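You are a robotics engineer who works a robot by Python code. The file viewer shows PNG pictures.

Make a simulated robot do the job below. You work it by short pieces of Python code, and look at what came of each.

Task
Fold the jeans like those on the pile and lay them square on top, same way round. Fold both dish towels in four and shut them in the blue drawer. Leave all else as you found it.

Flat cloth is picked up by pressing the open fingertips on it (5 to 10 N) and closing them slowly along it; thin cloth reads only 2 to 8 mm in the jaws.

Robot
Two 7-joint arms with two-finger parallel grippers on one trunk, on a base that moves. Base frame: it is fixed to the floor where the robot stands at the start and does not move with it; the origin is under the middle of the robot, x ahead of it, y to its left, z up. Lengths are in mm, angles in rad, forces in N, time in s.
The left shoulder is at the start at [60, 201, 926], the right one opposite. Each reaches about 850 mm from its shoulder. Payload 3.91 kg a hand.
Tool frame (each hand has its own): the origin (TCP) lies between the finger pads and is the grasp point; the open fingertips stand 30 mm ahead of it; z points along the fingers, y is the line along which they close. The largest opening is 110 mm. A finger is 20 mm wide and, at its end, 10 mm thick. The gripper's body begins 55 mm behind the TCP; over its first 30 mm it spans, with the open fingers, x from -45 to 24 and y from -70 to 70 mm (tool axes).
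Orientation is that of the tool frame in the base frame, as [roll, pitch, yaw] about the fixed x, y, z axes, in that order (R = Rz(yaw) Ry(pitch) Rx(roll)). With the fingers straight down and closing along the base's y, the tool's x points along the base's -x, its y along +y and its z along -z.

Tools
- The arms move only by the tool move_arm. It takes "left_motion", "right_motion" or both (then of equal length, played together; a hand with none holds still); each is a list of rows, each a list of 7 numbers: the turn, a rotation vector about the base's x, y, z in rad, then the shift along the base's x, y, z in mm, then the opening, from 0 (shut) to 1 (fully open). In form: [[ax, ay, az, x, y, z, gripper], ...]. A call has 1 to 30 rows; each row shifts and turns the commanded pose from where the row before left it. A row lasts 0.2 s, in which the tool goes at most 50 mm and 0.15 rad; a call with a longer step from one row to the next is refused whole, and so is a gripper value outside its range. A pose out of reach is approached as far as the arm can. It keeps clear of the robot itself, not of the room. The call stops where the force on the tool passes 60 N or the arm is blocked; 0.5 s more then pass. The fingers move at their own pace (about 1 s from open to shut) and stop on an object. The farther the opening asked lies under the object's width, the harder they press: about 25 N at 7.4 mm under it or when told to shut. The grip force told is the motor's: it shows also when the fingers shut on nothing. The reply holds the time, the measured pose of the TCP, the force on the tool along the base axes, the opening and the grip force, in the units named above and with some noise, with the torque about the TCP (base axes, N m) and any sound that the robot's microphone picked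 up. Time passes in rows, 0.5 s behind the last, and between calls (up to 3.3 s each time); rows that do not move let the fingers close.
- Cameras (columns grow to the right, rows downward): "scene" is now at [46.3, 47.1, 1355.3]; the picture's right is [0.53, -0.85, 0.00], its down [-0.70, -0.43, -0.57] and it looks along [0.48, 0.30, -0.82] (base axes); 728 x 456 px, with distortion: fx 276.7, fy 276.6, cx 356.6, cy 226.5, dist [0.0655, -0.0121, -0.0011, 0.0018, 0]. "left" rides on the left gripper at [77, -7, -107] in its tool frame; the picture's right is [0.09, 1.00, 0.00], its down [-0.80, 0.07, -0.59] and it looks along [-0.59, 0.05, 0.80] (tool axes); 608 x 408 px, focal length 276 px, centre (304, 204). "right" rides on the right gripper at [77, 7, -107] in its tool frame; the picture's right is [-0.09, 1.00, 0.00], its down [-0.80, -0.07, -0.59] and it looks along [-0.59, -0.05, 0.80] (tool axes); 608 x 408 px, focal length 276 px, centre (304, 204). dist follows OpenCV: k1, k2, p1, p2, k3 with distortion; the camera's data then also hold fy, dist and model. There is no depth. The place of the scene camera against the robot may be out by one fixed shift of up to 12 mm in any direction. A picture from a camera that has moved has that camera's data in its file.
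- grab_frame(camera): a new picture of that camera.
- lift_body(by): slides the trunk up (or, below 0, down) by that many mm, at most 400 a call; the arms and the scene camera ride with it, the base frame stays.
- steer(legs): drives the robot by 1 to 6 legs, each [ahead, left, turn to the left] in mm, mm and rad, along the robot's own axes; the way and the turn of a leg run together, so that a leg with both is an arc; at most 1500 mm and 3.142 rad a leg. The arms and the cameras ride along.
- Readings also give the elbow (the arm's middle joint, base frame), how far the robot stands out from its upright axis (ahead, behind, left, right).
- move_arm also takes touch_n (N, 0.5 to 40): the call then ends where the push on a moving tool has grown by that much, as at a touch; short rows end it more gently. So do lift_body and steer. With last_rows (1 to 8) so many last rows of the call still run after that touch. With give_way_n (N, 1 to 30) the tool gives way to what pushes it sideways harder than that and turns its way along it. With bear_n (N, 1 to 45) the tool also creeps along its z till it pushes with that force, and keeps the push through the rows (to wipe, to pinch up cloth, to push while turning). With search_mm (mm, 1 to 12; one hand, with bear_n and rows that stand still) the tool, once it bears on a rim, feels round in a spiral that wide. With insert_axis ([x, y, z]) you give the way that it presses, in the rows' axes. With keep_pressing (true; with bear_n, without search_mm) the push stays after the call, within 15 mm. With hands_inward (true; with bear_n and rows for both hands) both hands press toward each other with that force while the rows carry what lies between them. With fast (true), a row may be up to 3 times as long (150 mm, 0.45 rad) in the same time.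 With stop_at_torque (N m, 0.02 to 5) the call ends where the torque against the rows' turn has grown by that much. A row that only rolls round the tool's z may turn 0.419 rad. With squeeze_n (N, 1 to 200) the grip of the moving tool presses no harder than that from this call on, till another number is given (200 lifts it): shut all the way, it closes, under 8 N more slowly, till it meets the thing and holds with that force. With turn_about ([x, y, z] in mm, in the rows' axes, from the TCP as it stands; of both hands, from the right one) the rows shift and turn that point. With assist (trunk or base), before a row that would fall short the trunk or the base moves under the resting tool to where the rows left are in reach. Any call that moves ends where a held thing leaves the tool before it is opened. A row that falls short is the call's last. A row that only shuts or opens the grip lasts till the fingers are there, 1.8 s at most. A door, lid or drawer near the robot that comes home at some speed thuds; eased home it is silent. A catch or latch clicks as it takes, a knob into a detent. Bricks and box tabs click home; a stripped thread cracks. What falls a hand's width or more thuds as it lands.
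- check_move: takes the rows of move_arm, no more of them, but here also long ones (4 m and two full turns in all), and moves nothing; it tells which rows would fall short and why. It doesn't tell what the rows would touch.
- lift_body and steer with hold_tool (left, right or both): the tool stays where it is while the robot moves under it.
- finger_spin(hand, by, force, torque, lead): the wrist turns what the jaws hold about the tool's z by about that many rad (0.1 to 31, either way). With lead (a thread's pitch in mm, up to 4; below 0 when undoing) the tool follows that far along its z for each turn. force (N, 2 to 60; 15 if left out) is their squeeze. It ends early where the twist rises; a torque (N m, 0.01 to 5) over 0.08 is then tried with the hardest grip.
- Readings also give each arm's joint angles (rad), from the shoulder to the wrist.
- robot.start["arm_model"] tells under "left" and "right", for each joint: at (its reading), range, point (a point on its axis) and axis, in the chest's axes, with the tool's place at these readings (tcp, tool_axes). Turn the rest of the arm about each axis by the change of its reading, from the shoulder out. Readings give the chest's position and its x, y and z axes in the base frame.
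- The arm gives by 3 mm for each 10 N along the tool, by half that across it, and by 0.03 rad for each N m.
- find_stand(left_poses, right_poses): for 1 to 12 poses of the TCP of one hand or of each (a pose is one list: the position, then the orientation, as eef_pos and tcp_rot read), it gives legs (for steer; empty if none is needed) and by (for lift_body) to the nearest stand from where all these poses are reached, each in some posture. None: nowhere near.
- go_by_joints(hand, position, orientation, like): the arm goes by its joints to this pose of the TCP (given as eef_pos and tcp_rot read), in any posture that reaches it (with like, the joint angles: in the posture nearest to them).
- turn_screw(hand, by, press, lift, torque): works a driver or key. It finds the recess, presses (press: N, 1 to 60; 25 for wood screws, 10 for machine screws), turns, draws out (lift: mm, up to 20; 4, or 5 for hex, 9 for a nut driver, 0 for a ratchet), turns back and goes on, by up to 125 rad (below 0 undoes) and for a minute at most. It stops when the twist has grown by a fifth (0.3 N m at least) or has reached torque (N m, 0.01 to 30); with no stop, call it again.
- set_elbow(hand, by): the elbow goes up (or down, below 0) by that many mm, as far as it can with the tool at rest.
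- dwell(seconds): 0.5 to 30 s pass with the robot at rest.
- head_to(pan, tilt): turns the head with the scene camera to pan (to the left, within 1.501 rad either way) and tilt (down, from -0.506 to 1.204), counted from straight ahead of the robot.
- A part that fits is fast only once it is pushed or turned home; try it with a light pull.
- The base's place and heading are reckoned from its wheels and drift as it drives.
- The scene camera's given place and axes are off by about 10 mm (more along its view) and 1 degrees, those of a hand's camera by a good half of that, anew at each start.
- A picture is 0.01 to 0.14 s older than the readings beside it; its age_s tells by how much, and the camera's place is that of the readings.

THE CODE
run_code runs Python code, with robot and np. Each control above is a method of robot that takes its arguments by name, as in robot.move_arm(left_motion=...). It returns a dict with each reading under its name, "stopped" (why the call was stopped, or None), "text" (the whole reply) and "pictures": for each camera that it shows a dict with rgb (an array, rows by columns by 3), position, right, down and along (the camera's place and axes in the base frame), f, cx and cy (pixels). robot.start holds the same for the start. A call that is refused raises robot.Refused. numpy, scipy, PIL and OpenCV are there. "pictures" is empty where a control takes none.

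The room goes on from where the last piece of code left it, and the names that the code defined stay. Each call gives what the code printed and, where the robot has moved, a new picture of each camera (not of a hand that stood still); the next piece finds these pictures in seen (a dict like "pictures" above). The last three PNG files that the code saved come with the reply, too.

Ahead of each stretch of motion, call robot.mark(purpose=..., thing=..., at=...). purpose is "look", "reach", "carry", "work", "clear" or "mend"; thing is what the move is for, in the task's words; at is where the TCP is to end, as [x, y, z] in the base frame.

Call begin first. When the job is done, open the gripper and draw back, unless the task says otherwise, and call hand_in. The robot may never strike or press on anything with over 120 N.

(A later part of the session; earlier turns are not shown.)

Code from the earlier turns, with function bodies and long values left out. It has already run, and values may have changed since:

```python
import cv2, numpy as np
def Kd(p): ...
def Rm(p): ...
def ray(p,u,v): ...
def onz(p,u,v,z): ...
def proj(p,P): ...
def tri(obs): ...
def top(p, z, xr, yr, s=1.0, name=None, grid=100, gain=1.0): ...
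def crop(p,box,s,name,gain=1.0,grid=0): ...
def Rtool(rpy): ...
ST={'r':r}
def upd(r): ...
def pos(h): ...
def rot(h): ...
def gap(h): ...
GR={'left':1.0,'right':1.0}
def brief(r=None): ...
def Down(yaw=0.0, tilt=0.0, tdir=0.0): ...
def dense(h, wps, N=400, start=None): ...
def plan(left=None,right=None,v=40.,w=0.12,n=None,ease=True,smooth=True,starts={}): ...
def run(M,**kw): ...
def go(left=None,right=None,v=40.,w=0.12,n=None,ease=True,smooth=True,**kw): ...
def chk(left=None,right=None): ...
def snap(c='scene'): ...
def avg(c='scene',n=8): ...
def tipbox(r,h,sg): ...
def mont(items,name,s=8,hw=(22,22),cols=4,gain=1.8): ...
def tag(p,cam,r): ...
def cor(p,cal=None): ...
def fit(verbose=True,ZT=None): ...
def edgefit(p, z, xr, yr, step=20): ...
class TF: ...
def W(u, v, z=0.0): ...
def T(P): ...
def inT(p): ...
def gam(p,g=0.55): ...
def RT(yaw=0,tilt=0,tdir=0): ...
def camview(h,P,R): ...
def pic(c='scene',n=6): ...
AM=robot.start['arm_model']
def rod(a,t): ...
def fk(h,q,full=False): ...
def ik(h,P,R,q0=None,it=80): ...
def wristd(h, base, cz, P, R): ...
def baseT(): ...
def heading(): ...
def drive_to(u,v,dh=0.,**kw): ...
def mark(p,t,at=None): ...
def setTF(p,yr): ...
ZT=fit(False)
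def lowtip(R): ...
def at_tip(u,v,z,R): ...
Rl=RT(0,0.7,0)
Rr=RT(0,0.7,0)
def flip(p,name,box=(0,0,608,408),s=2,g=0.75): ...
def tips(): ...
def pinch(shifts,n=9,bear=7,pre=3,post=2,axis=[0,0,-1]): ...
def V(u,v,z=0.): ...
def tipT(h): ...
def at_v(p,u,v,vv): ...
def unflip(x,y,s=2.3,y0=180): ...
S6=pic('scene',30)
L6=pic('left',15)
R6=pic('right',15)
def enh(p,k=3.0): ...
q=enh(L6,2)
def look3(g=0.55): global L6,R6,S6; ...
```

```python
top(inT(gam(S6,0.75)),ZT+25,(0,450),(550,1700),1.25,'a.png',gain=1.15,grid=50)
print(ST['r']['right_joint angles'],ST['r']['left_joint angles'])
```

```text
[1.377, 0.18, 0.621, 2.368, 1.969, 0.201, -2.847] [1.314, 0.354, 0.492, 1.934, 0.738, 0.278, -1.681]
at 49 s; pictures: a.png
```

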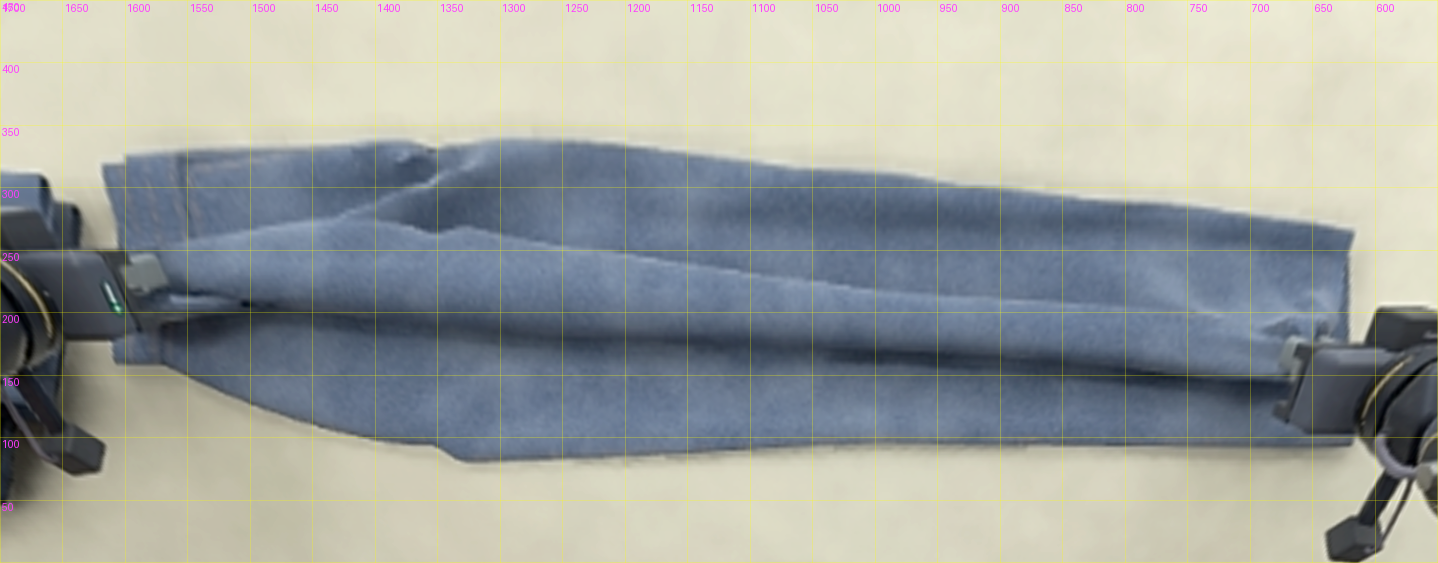

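```python
mark('clear','jeans',W(215,1560,935))
pl,pr=pos('left'),pos('right')
M={'left_motion':[[0,0,0,*map(float,V(-2,0,-2)),0.15],[0,0,0,*map(float,V(-2,0,0)),0.3],[0,0,0,0,0,0,0.35]],'right_motion':[[0,0,0,*map(float,V(-2,0,-2)),0.15],[0,0,0,*map(float,V(-2,0,0)),0.3],[0,0,0,0,0,0,0.35]]}
GR['left']=GR['right']=0.35
M2=plan(left=[(pl+V(-15,0,35),RT(0,0.65,0),0.4),(W(200,1560,960),RT(0.35,0.1,0),0.5)],right=[(pr+V(-15,0,35),RT(0,0.65,0),0.4),(W(170,680,960),RT(-0.35,0.1,0),0.5)],v=30)
run({k:M[k]+M2[k] for k in M}); brief(); look3()
top(inT(gam(S6,0.75)),ZT+25,(0,450),(550,1700),1.25,'a.png',gain=1.15,grid=50)
print(ST['r']['right_joint angles'],ST['r']['left_joint angles'])
```

```text
t 51.8 stopped: None | base [259.4, 1092.8, -0.064] chest z 1026.0
  left [693.7, 1566.5, 957.8] [-3.107, 0.133, -2.875] F [0.6, -0.3, -0.2] gap 54.6 g 0.0 elb [417.0, 1449.0, 1312.0]
  right [595.2, 688.1, 956.6] [3.098, 0.19, 2.789] F [0.3, -0.1, 0.0] gap 53.0 g 0.1 elb [382.0, 864.0, 1354.0]
  >> right hand out of reach, approached as far as the arm can row 10 (row 10: joint 1 at its end (1 is at the shoulder); short by 11.0 mm and 0.07 rad)
  >> left joints allow a turn about the tool's z of [2.967, -4.189]
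  >> right joints allow a turn about the tool's z of [3.665, -2.618]
[2.262, -0.374, 1.571, 2.033, 0.304, 0.744, -0.557] [0.653, 0.279, 0.016, 1.602, -0.253, 0.944, -0.216]
at 52 s; pictures: scene, right, left, b.png, c.png, a.png
```

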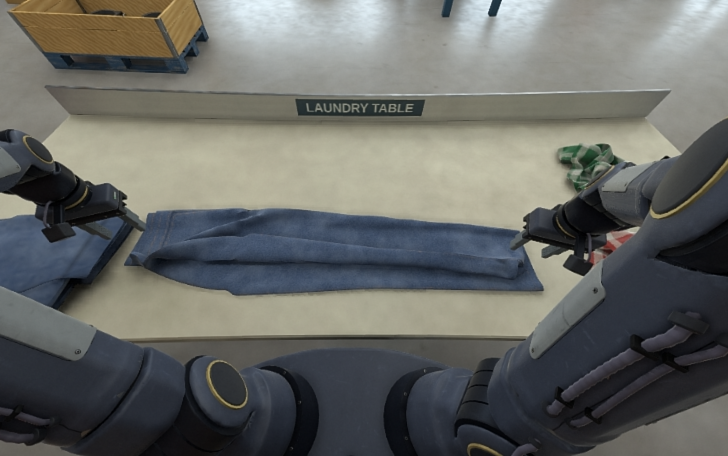

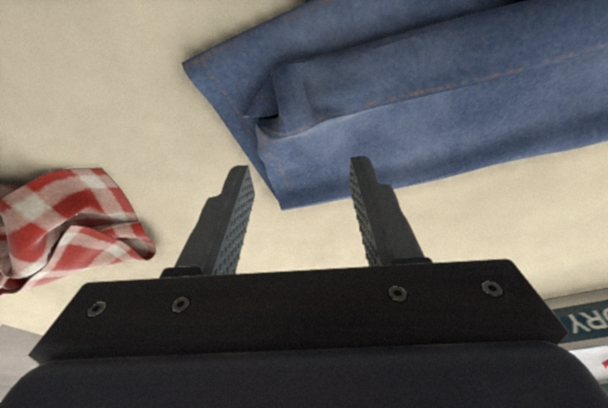

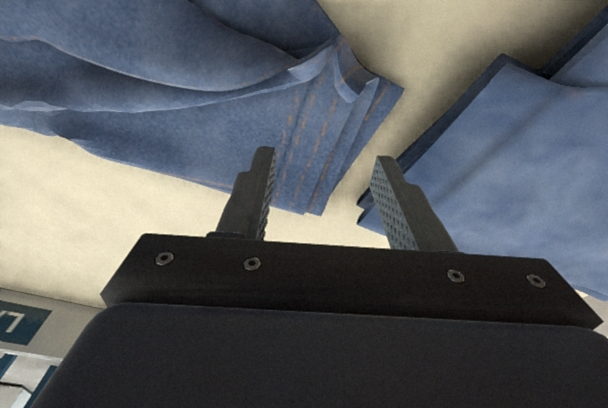

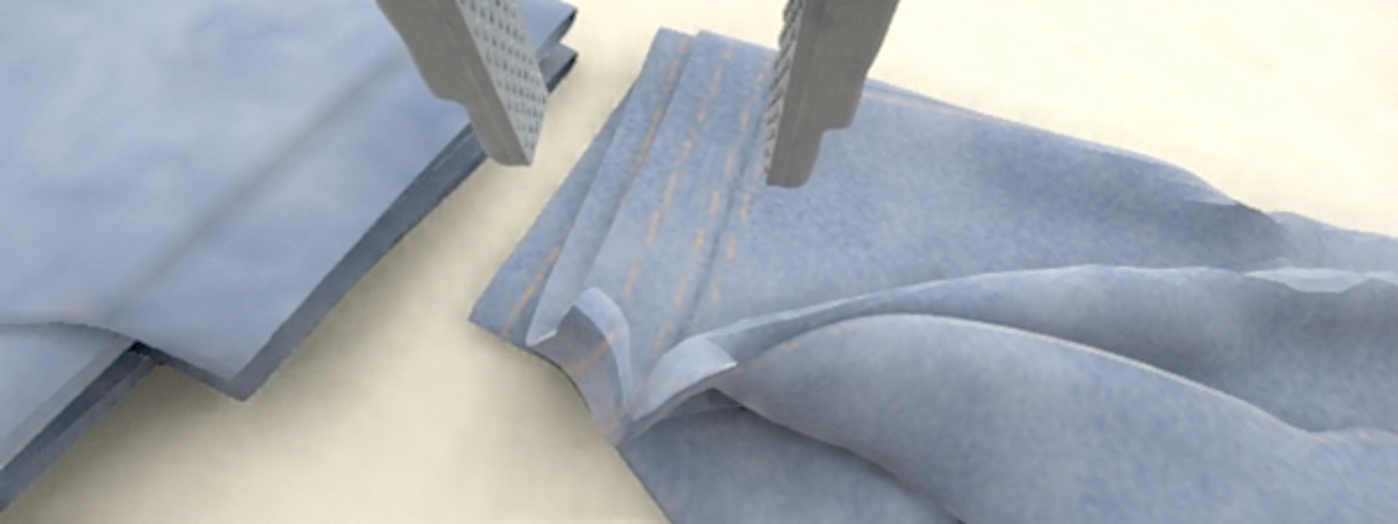

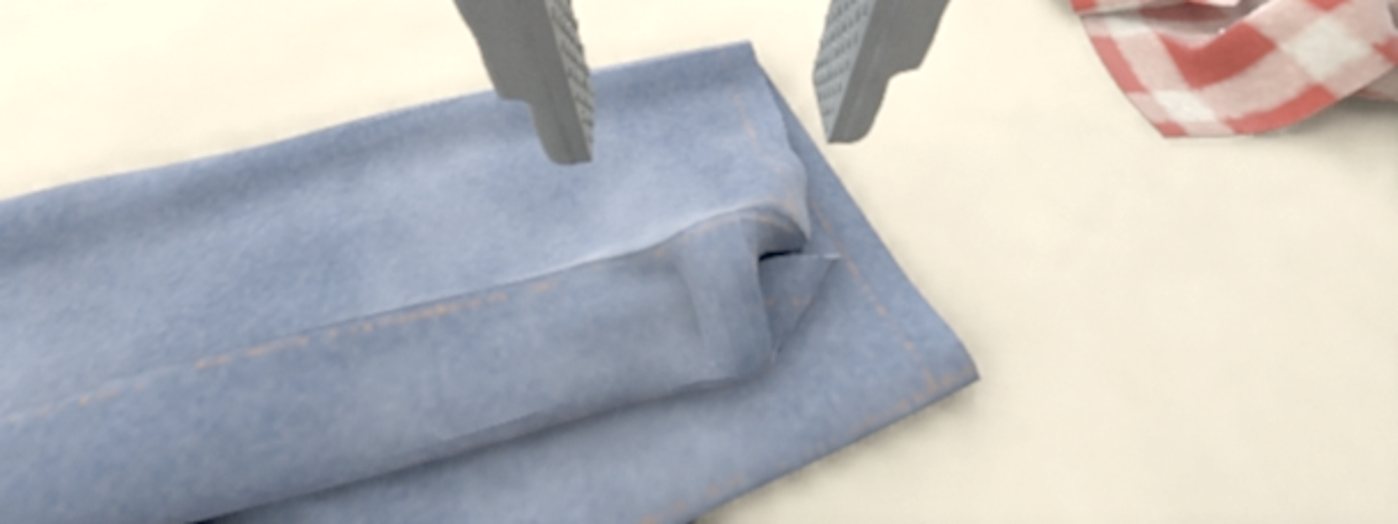

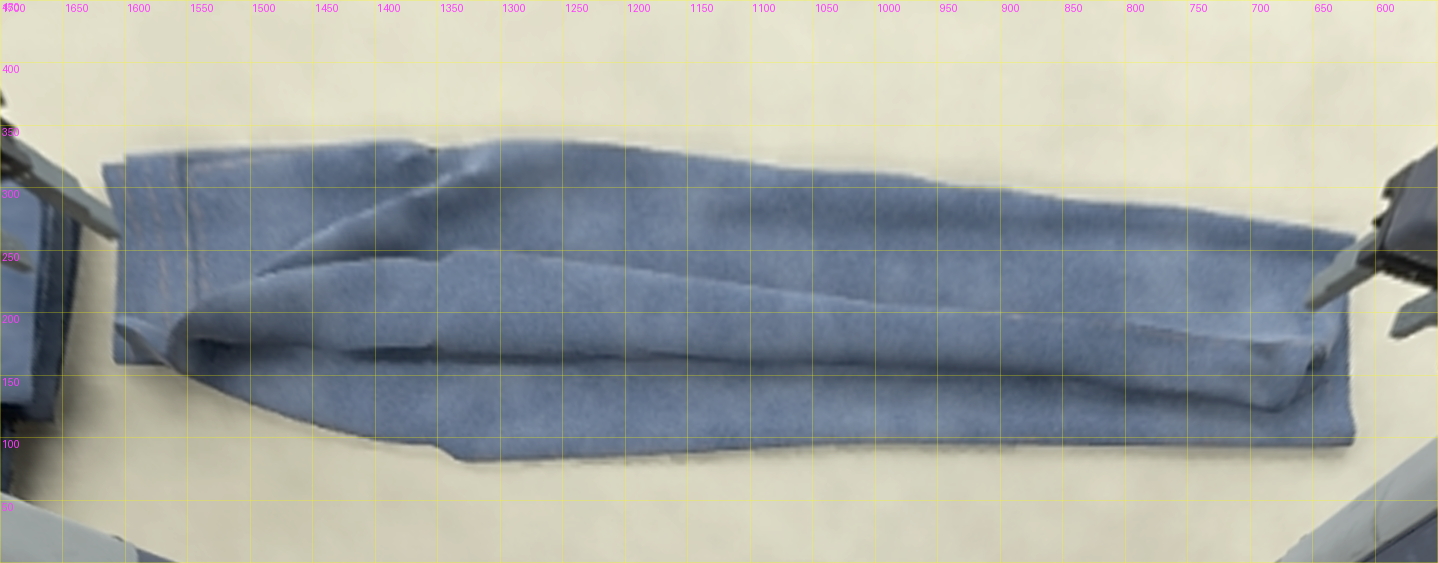

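```python
def toChest(P,R):
    C=np.array(ST['r']['chest axes']); return C@(np.array(P)-ST['r']['chest position']), C@R.as_matrix()
QN=np.array([0.5,0.3,0.0,1.6,-0.25,1.0,-0.3])
def natural(h,P,R,q0=None):
    p,Rm_=toChest(P,R); best=None; lim=np.array(AM[h]['range'])
    for j1 in (-0.5,0.2,0.9):
        for j7 in (-2,0,2):
            q=QN.copy(); q[0]=j1; q[6]=j7
            q,e,ea=ik(h,p,Rm_,q if q0 is None else q0)
            if e>2 or ea>0.02: continue
            cost=abs(q[2])*1.0+0.3*abs(q[4])+np.sum(np.clip(0.5-np.minimum(q-lim[:,0],lim[:,1]-q),0,1))*2+0.1*abs(q[6])+(2 if q[5]<0 else 0)
            if best is None or cost<best[0]: best=(cost,q)
    return None if best is None else best[1]
Rl=RT(np.pi/2,0.15,np.pi); Rr=RT(-np.pi/2,0.15,np.pi)
for h,P,R in (('left',W(232,1385,915),Rl),('left',W(100,1385,880),Rl),('right',W(175,740,915),Rr),('right',W(100,740,880),Rr)):
    print(h,natural(h,P,R))
chk(left=[(W(232,1385,915),Rl),(W(232,1385,870),Rl),(W(100,1385,870),Rl)])
```

```text
left [ 0.213  0.497  0.008  1.644 -0.417  1.12   1.605]
left [ 0.342  0.266  0.009  2.135 -0.518  0.843  1.64 ]
right [ 0.225  0.372  0.017  1.849 -0.441  1.047  1.628]
right [ 0.321  0.279  0.019  2.129 -0.522  0.85   1.658]
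every row is in reach
at 52 s; pictures: scene
```

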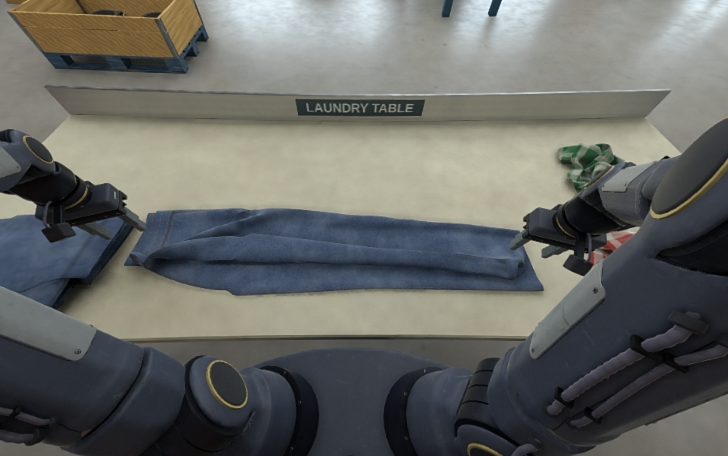

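```python
def gbj(h,P,R,q=None,dry=False):
    q=natural(h,P,R) if q is None else q
    q0=np.array(ST['r'][h+'_joint angles']); C=np.array(ST['r']['chest axes'])
    path=[T(ST['r']['chest position']+C.T@fk(h,q0+(q-q0)*a)[0]).round() for a in np.linspace(0,1,7)]
    if dry: print(q,path); return
    return upd(robot.go_by_joints(hand=h,position=[float(x) for x in P],orientation=[float(x) for x in R.as_euler('xyz')],like=[float(x) for x in q]))
gbj('right',W(178,740,935),Rr,dry=True)
mark('mend','jeans, folded-back strip of the leg',W(178,740,935))
gbj('right',W(178,740,935),Rr); brief()
mark('mend','jeans, folded-back strip of the leg',W(235,1385,930))
go(left=[(W(235,1385,930),Rl,0.4)],w=0.14); brief()
S6=pic(); L6=pic('left'); R6=pic('right')
print(ST['r']['right_joint angles'],ST['r']['left_joint angles'])
top(inT(gam(L6,0.75)),ZT+35,(60,400),(1250,1650),2.5,'a.png',gain=1.15,grid=50)
top(inT(gam(R6,0.75)),ZT+30,(40,330),(550,900),2.5,'b.png',gain=1.15,grid=50)
```

```text
[ 0.216  0.343  0.029  1.818 -0.428  1.109  1.619] [array([143., 677., 957.]), array([150., 683., 998.]), array([ 152.,  688., 1014.]), array([ 156.,  696., 1007.]), array([162., 709., 985.]), array([170., 725., 957.]), array([178., 740., 935.])]
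t 56.1 stopped: None | base [259.4, 1092.8, -0.064] chest z 1026.0
  left [694.3, 1566.6, 957.9] [-3.108, 0.133, -2.876] F [0.3, -0.1, -0.2] gap 54.6 g 0.0 elb [417.0, 1449.0, 1312.0]
  right [631.7, 748.3, 935.5] [-2.99, -0.003, 1.511] F [-0.1, 0.2, 0.4] gap 53.0 g 0.0 elb [405.0, 749.0, 1318.0]
t 59.2 stopped: None | base [259.4, 1092.8, -0.064] chest z 1026.0
  left [726.8, 1389.2, 929.8] [2.99, -0.002, -1.632] F [0.2, 0.2, -0.4] gap 44.0 g 0.1 elb [494.0, 1394.0, 1304.0]
  right [631.9, 748.0, 935.3] [-2.99, -0.003, 1.513] F [-0.2, 0.1, 0.5] gap 53.0 g 0.1 elb [405.0, 749.0, 1318.0]
  >> left joints allow a turn about the tool's z of [4.887, -2.618]
[0.208, 0.335, 0.016, 1.822, -0.419, 1.108, 1.607] [0.082, 0.476, -0.155, 1.623, -0.328, 1.143, 1.532]
at 59 s; pictures: scene, right, left, a.png, b.png
```

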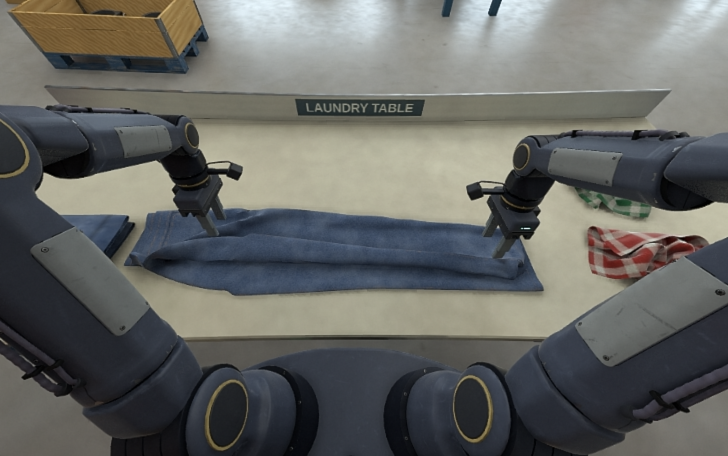

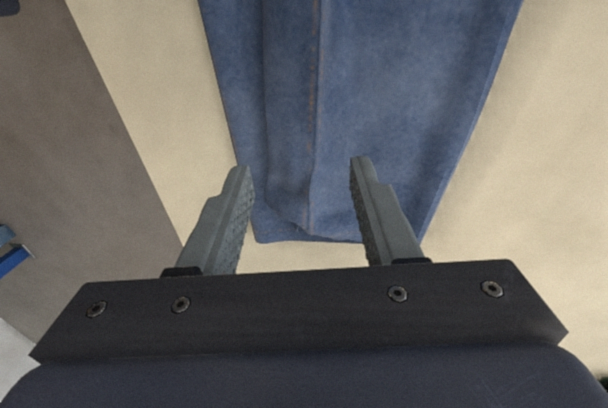

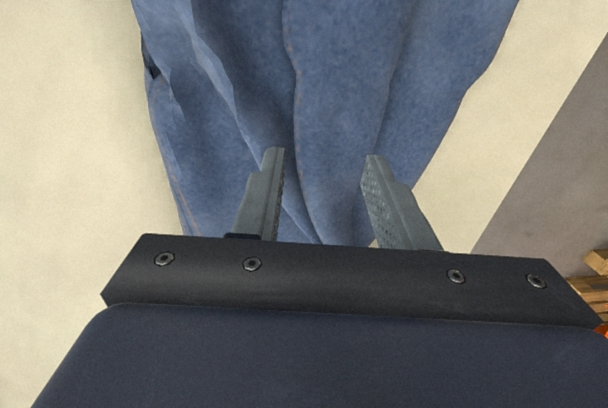

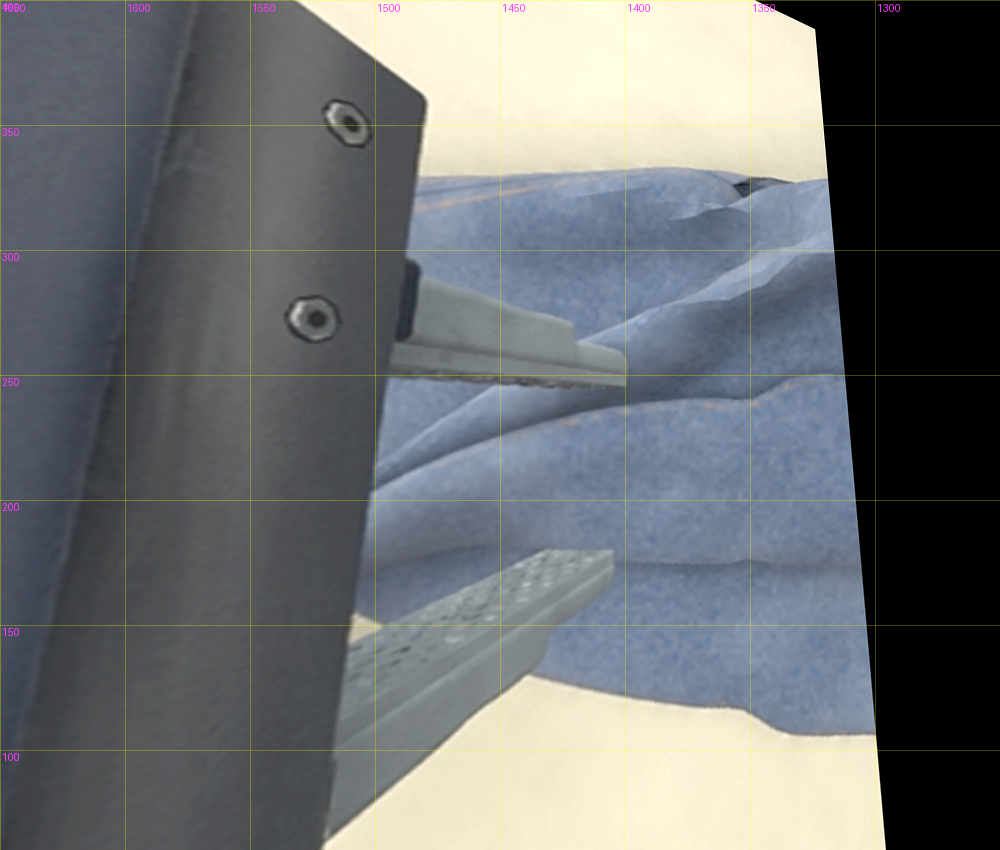

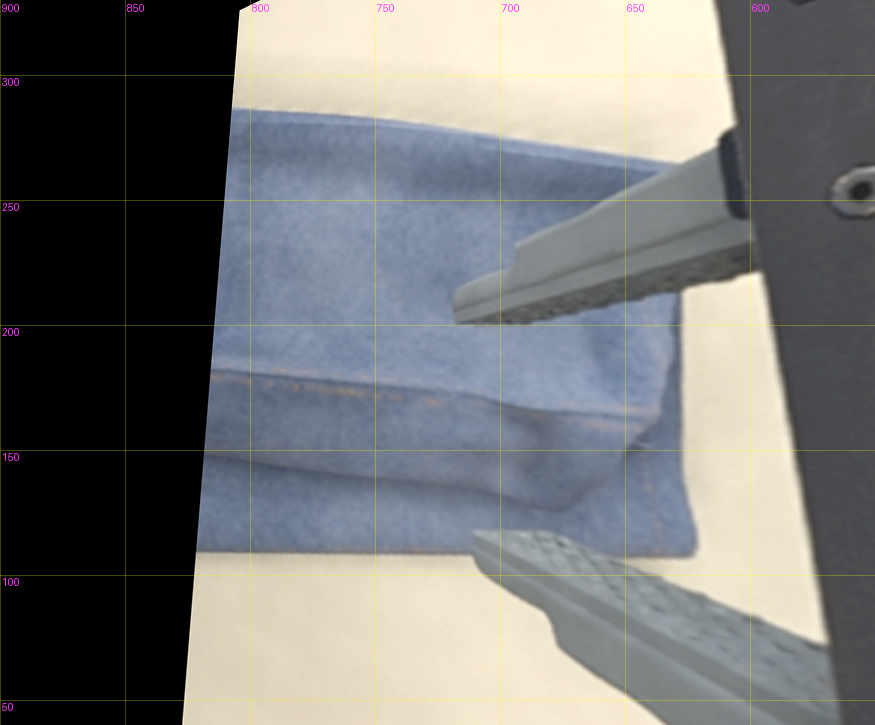

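```python
def tipc(h): return T(pos(h)+30*rot(h).as_matrix()[:,2])
def at_c(u,v,z,R): return W(u,v,z)-30*R.as_matrix()[:,2]
def tips():
    for h in ('left','right'): print(h,'tip',tipc(h),'gap',gap(h),'g',ST['r'][h+'_grasp_force'],'F',ST['r'][h+'_ft_force'])
Rr=RT(-np.pi/2,0.0,np.pi)
mark('mend','jeans, folded-back strip of the leg',at_c(232,1380,842,Rl))
go(left=[(at_c(232,1380,858,Rl),Rl,0.36)],right=[(at_c(175,735,856,Rr),Rr,0.38)],v=18)
go(left=[(at_c(232,1380,830,Rl),)],right=[(at_c(175,735,828,Rr),)],n=6,ease=False,touch_n=2.5); tips()
pinch({'left':V(0,0),'right':V(0,0)},n=6,bear=4,pre=3); brief(); tips()
```

```text
left tip [ 232.928 1380.16   830.022] gap 37.0 g 0.1 F [0.9, 0.0, 2.0]
right tip [174.996 734.457 828.6  ] gap 41.4 g 0.1 F [0.0, 0.2, 0.9]
t 71.8 stopped: None | base [259.4, 1092.8, -0.064] chest z 1026.0
  left [728.6, 1383.6, 857.8] [2.99, -0.004, -1.625] F [-0.2, -1.3, 4.1] gap 12.3 g 21.6 elb [534.0, 1392.0, 1278.0]
  right [629.1, 742.5, 856.5] [3.138, 0.004, 1.513] F [0.5, 0.8, 4.1] gap 7.0 g 6.8 elb [429.0, 739.9, 1304.0]
  >> left_mean force [-0.13, -1.01, 3.86]
  >> right_mean force [0.4, 0.69, 3.75]
  >> left joints allow a turn about the tool's z of [5.061, -2.443]
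  >> right joints allow a turn about the tool's z of [2.793, -5.061]
left tip [ 232.492 1379.9    828.144] gap 12.3 g 21.6 F [-0.2, -1.3, 4.1]
right tip [175.735 734.057 826.5  ] gap 7.0 g 6.8 F [0.5, 0.8, 4.1]
at 72 s; pictures: scene, right, left
```

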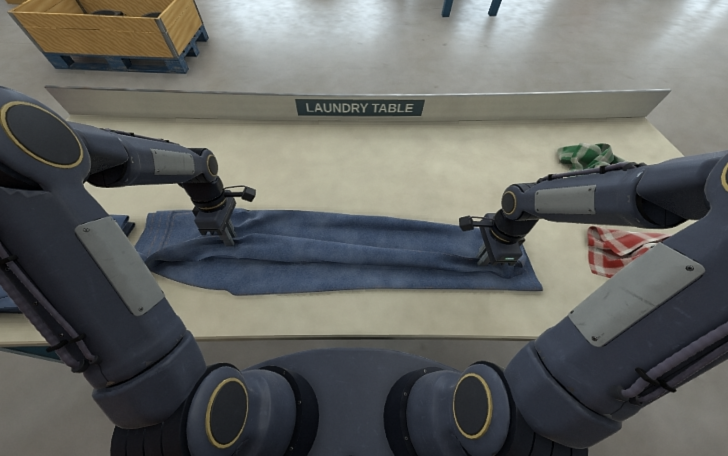

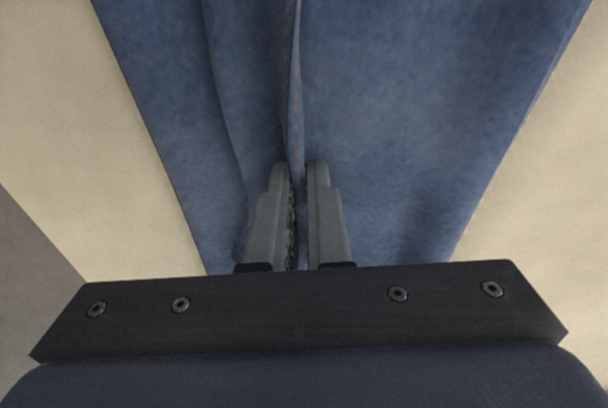

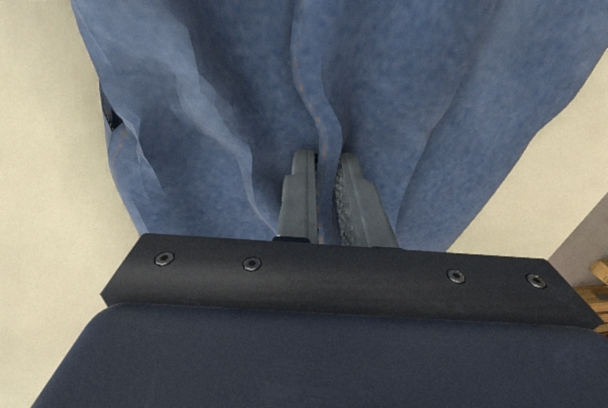

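```python
Rl2=RT(np.pi/2,0.35,0); Rr2=RT(-np.pi/2,0.35,0); Rl1=RT(np.pi/2,0.0,0); Rr1=RT(-np.pi/2,0.1,0)
mark('mend','jeans, folded-back strip of the leg',at_c(110,1380,848,Rl2))
go(left=[(at_c(222,1380,856,Rl),Rl,0),(at_c(178,1381,878,Rl1),Rl1,0),(at_c(135,1382,868,Rl2),Rl2,0),(at_c(112,1382,850,Rl2),Rl2,0)],
   right=[(at_c(172,734,848,Rr),Rr,0),(at_c(150,733,862,Rr1),Rr1,0),(at_c(125,732,857,Rr2),Rr2,0),(at_c(110,732,846,Rr2),Rr2,0)],v=18,w=0.1)
brief(); tips(); S6=pic('scene',10)
top(inT(gam(S6,0.75)),ZT+20,(0,450),(550,1700),1.25,'a.png',gain=1.15,grid=50)
```

```text
t 74.6 stopped: None | base [259.4, 1092.8, -0.064] chest z 1026.0
  left [592.9, 1393.4, 877.4] [-2.789, 0.002, -1.628] F [0.8, -1.0, -0.5] gap 11.8 g 20.6 elb [367.0, 1407.0, 1341.0]
  right [552.6, 745.4, 872.9] [2.794, -0.003, 1.511] F [0.6, 1.4, 0.0] gap 5.4 g 2.2 elb [328.0, 758.0, 1338.0]
  >> left joints allow a turn about the tool's z of [4.887, -3.316]
  >> right joints allow a turn about the tool's z of [3.316, -5.236]
left tip [ 111.339 1381.872  849.246] gap 11.8 g 20.6 F [0.8, -1.0, -0.5]
right tip [109.308 732.625 844.694] gap 5.4 g 2.2 F [0.6, 1.4, 0.0]
at 75 s; pictures: scene, right, left, a.png
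```

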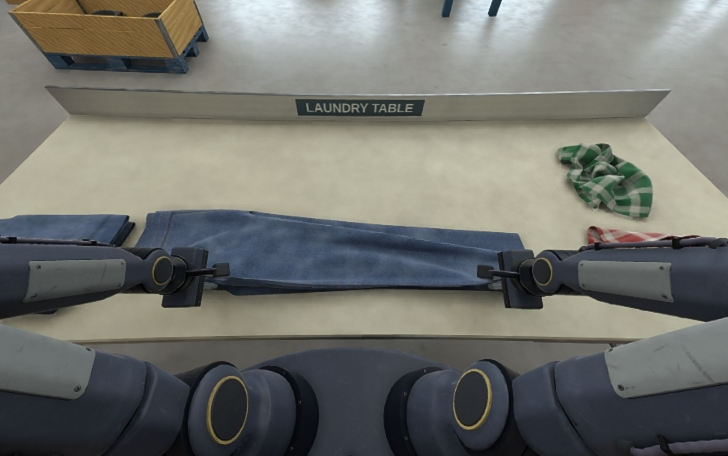

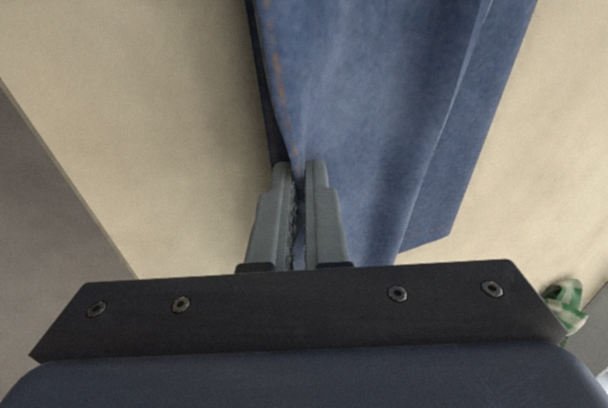

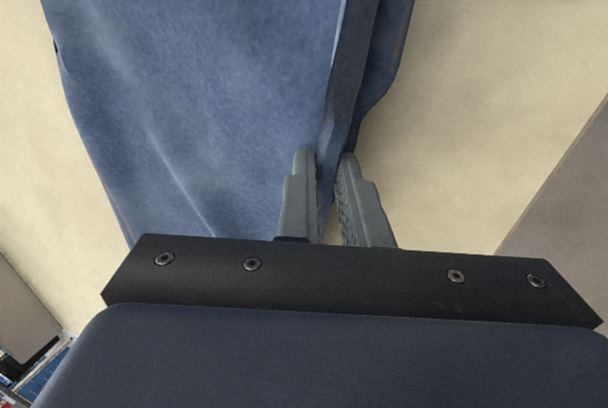

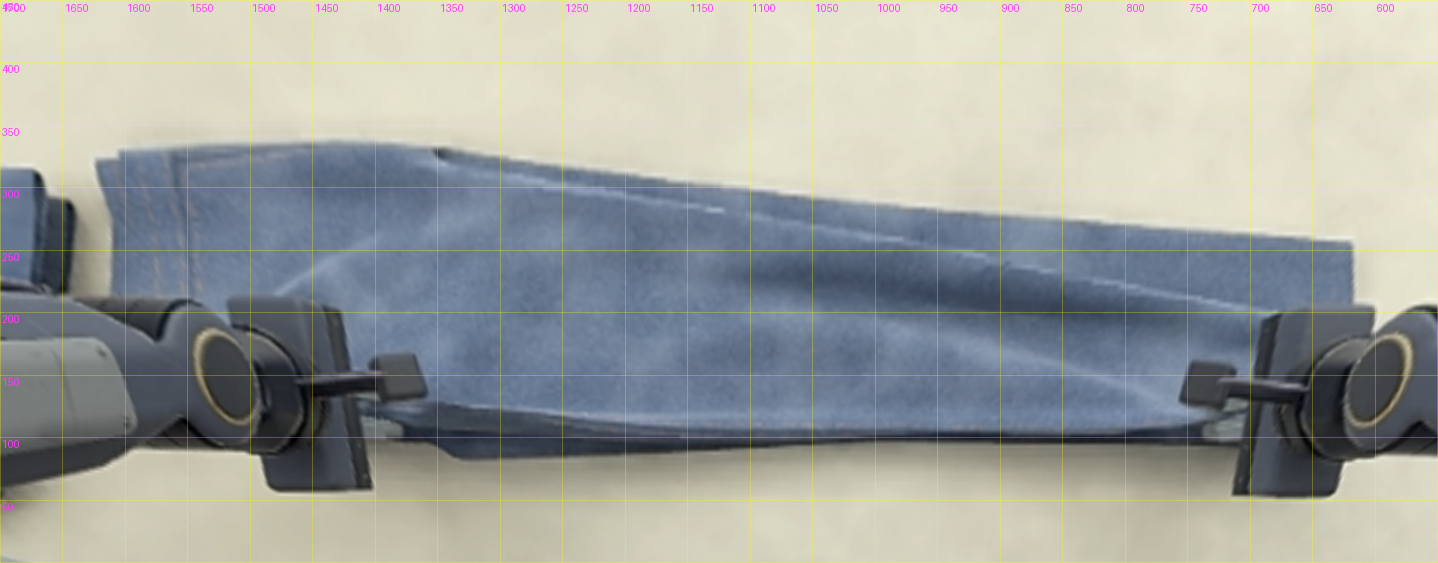

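```python
Ls=[(122,895,.3),(150,945,.2),(180,972,.1),(195,978,.1),(190,968,.1)]
Rs=[(140,915,.25),(195,975,.1),(250,995,0),(285,995,0),(275,975,0)]
def pair(Ls,Rs,D,vl):
    Lw=[];Rw=[]
    for (ul,zl,tl_),(ur,zr,tr_) in zip(Ls,Rs):
        vr=vl-np.sqrt(D**2-(ul-ur)**2-(zl-zr)**2); a=RT(np.pi/2,tl_,0); b=RT(-np.pi/2,tr_,0)
        Lw.append((at_c(ul,vl,zl,a),a,0)); Rw.append((at_c(ur,vr,zr,b),b,0))
    return Lw,Rw
Lw,Rw=pair(Ls,Rs,646,1382)
go(left=Lw,right=Rw,v=26,w=0.1); brief(); tips(); S6=pic('scene',10)
crop(gam(S6,0.7),(110,160,560,310),3.2,'a.png',gain=1.2,grid=20)
```

```text
t 77.7 stopped: None | base [259.4, 1092.8, -0.064] chest z 1026.0
  left [679.6, 1388.2, 997.6] [-3.039, 0.005, -1.63] F [0.3, -0.9, -1.3] gap 11.8 g 20.4 elb [378.0, 1402.0, 1342.0]
  right [728.5, 744.4, 1004.5] [3.14, -0.002, 1.51] F [0.0, 1.4, -0.9] gap 3.8 g 25.5 elb [431.0, 754.0, 1310.0]
  >> left joints allow a turn about the tool's z of [4.538, -1.396]
  >> right joints allow a turn about the tool's z of [1.571, -4.887]
left tip [ 190.907 1381.883  967.758] gap 11.8 g 20.4 F [0.3, -0.9, -1.3]
right tip [274.788 742.015 974.5  ] gap 3.8 g 25.5 F [0.0, 1.4, -0.9]
at 79 s; pictures: scene, right, left, a.png
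```

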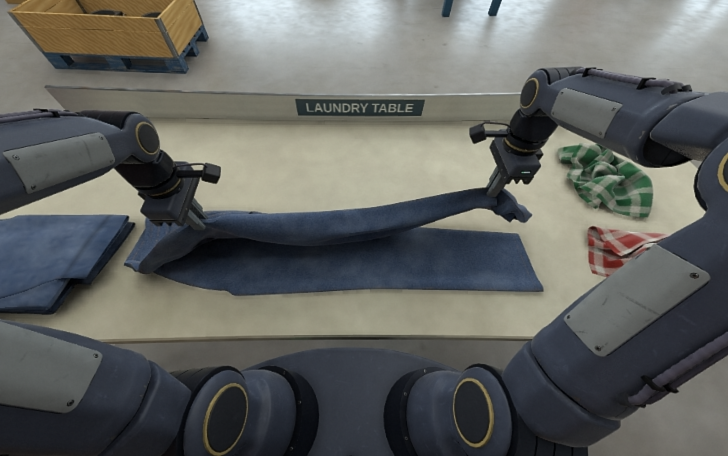

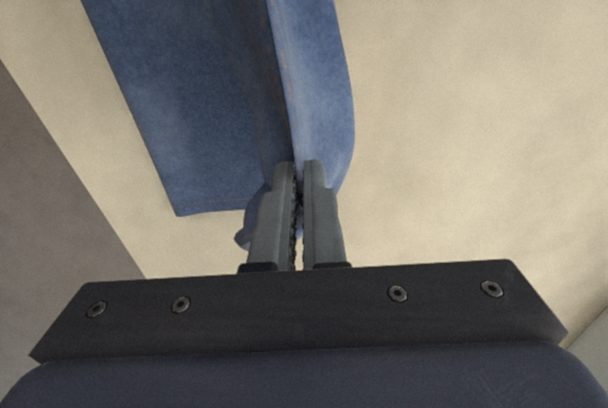

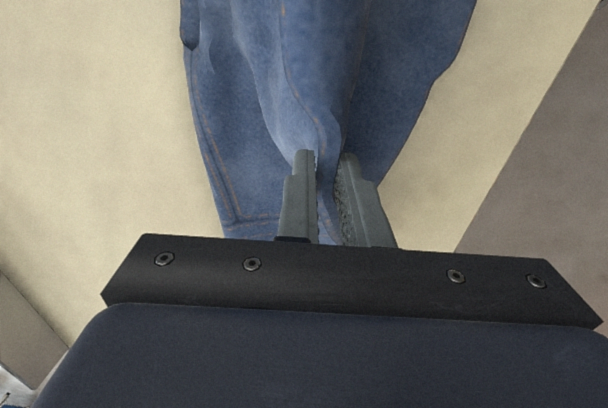

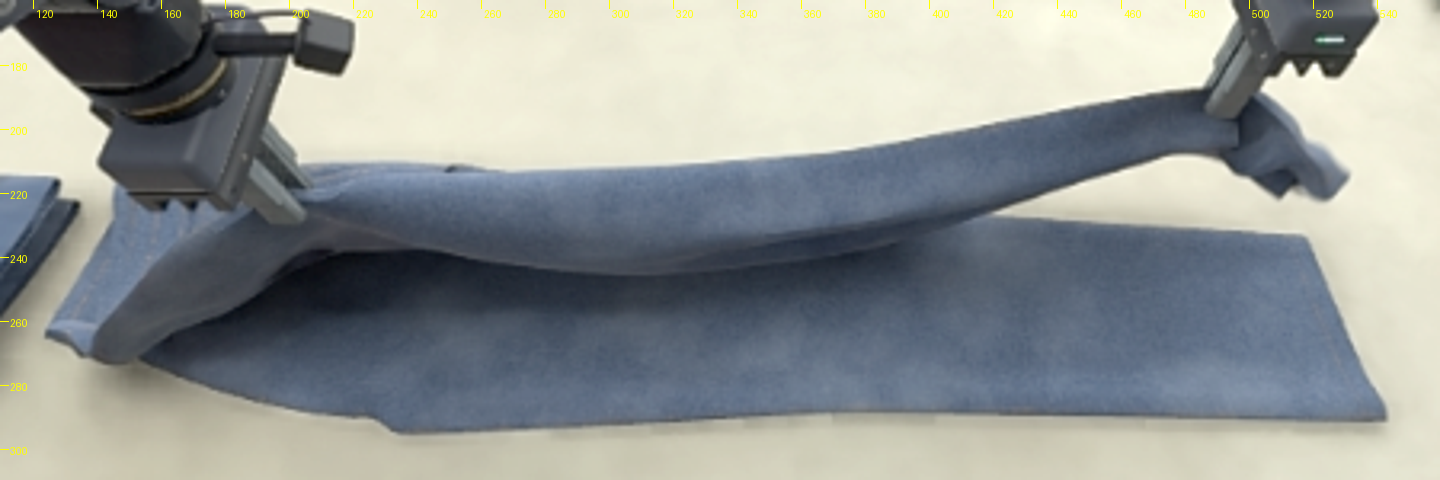

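```python
Ls=[(172,950,.15),(145,918,.25),(120,878,.35),(103,848,.4)]
Rs=[(262,935,.0),(215,912,.15),(162,882,.3),(128,848,.4)]
Lw,Rw=pair(Ls,Rs,647,1382)
mark('mend','jeans, upper leg',Lw[-1][0])
go(left=Lw,right=Rw,v=20,w=0.1); brief(); tips(); S6=pic('scene',10)
top(inT(gam(S6,0.75)),ZT+20,(0,450),(550,1700),1.25,'a.png',gain=1.15,grid=50)
```

```text
t 81.9 stopped: None | base [259.4, 1092.8, -0.064] chest z 1026.3
  left [582.6, 1394.4, 876.2] [-2.745, -0.004, -1.634] F [0.3, -0.5, -0.2] gap 12.0 g 21.4 elb [358.0, 1407.0, 1342.0]
  right [570.4, 747.1, 876.2] [2.749, 0.0, 1.511] F [0.4, 0.1, 0.2] gap 3.8 g 25.2 elb [336.0, 757.0, 1337.0]
  >> left joints allow a turn about the tool's z of [5.061, -3.316]
  >> right joints allow a turn about the tool's z of [3.316, -5.236]
left tip [ 102.226 1382.027  848.529] gap 12.0 g 21.4 F [0.3, -0.5, -0.2]
right tip [128.235 735.289 848.482] gap 3.8 g 25.2 F [0.4, 0.1, 0.2]
at 82 s; pictures: scene, right, left, a.png
```

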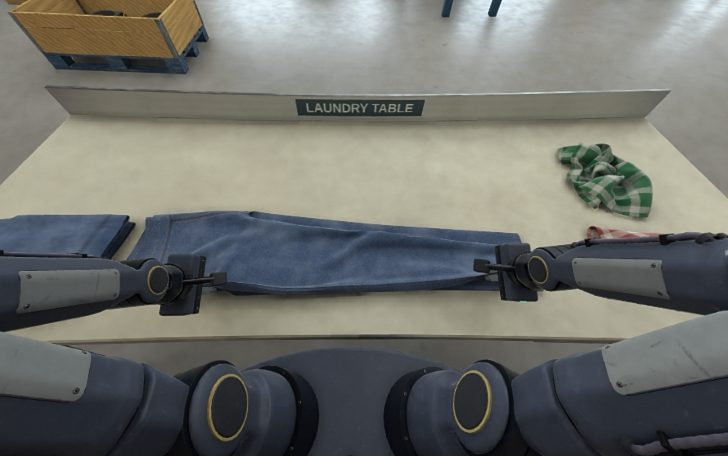

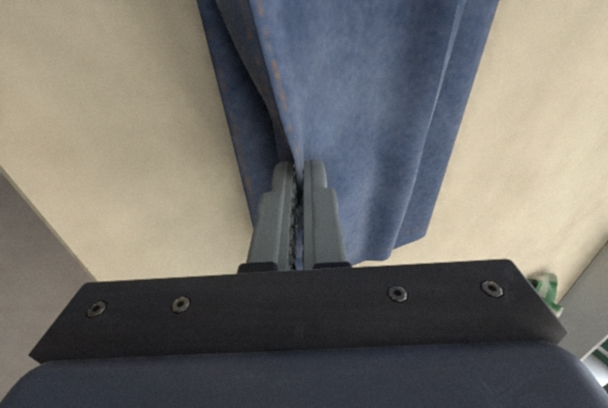

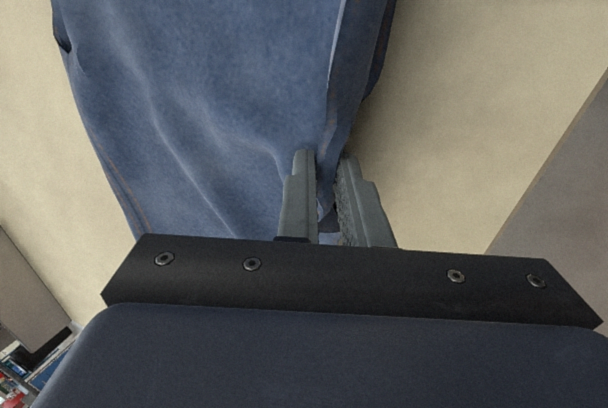

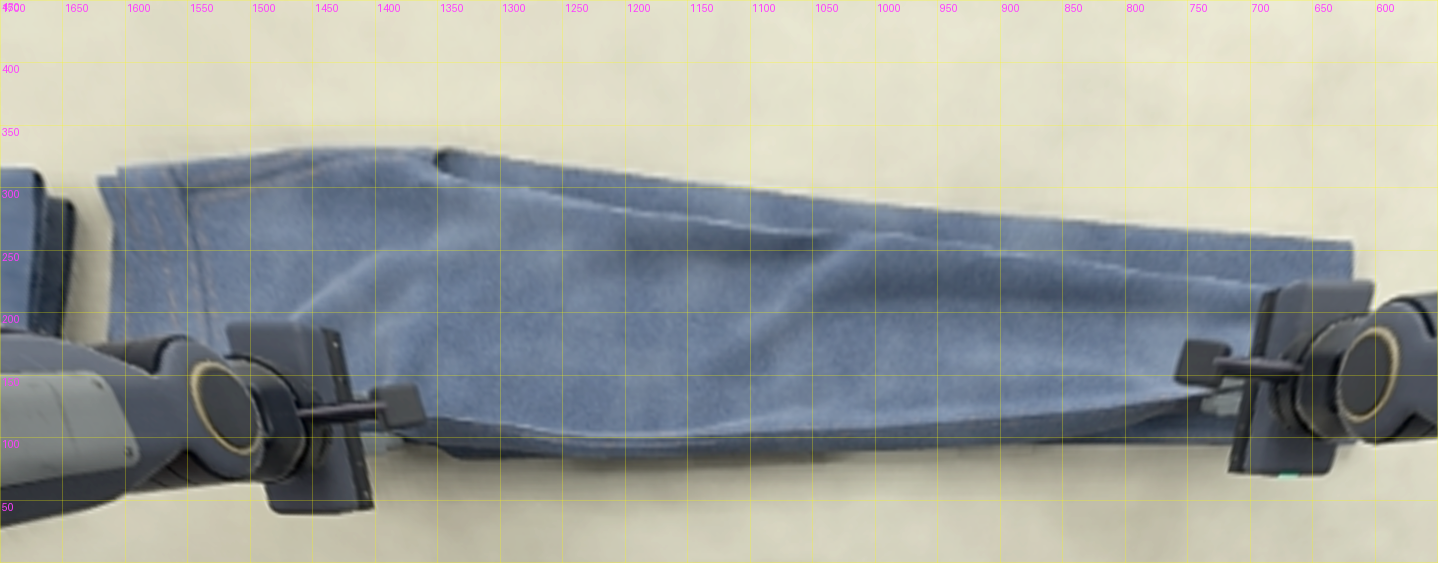

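```python
def release(hs,g=0.3,n=2):
    M={h+'_motion':[[0,0,0,0,0,0,float(GR[h]+(g-GR[h])*(k+1)/n)] for k in range(n)] for h in hs}
    for h in hs: GR[h]=g
    return M
def cat(*Ms):
    keys=set().union(*[m.keys() for m in Ms]); out={k:[] for k in keys}
    for m in Ms:
        n=len(next(iter(m.values())))
        for k in keys:
            if k in m: out[k]+=m[k]
            else: out[k]+=[[0,0,0,0,0,0,out[k][-1][6] if out[k] else GR0[k]]]*n
    return out
pl,pr=pos('left'),pos('right')
mark('clear','jeans',W(180,600,960))
M=release(['left','right'],0.28,3)
M2=plan(left=[(pl+V(-10,0,35),None,0.3),(W(200,1600,985),RT(0.2,0,0),0.7)],right=[(pr+V(-10,0,35),None,0.3),(W(175,615,960),RT(-0.0,0,0),0.7)],v=35,w=0.14)
run(cat(M,M2)); brief(); S6=pic('scene',10); L6=pic('left'); R6=pic('right')
top(inT(gam(S6,0.75)),ZT+20,(0,450),(550,1700),1.25,'a.png',gain=1.15,grid=50)
flip(L6,'b.png',box=(0,150,608,408),s=2.3,g=0.7); flip(R6,'c.png',box=(0,150,608,408),s=2.3,g=0.7)
```

```text
t 92.2 stopped: None | base [259.4, 1092.8, -0.064] chest z 1025.2
  left [705.2, 1604.9, 984.2] [-3.14, 0.004, -2.998] F [0.2, 0.1, -0.5] gap 77.1 g 0.0 elb [477.0, 1420.0, 1301.0]
  right [621.1, 623.3, 959.4] [3.136, -0.002, 3.082] F [-0.3, 0.3, 0.0] gap 75.5 g 0.1 elb [373.0, 735.0, 1320.0]
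  >> left joints allow a turn about the tool's z of [2.618, -4.189]
  >> right joints allow a turn about the tool's z of [4.538, -2.793]
at 92 s; pictures: scene, right, left, a.png, b.png, c.png
```

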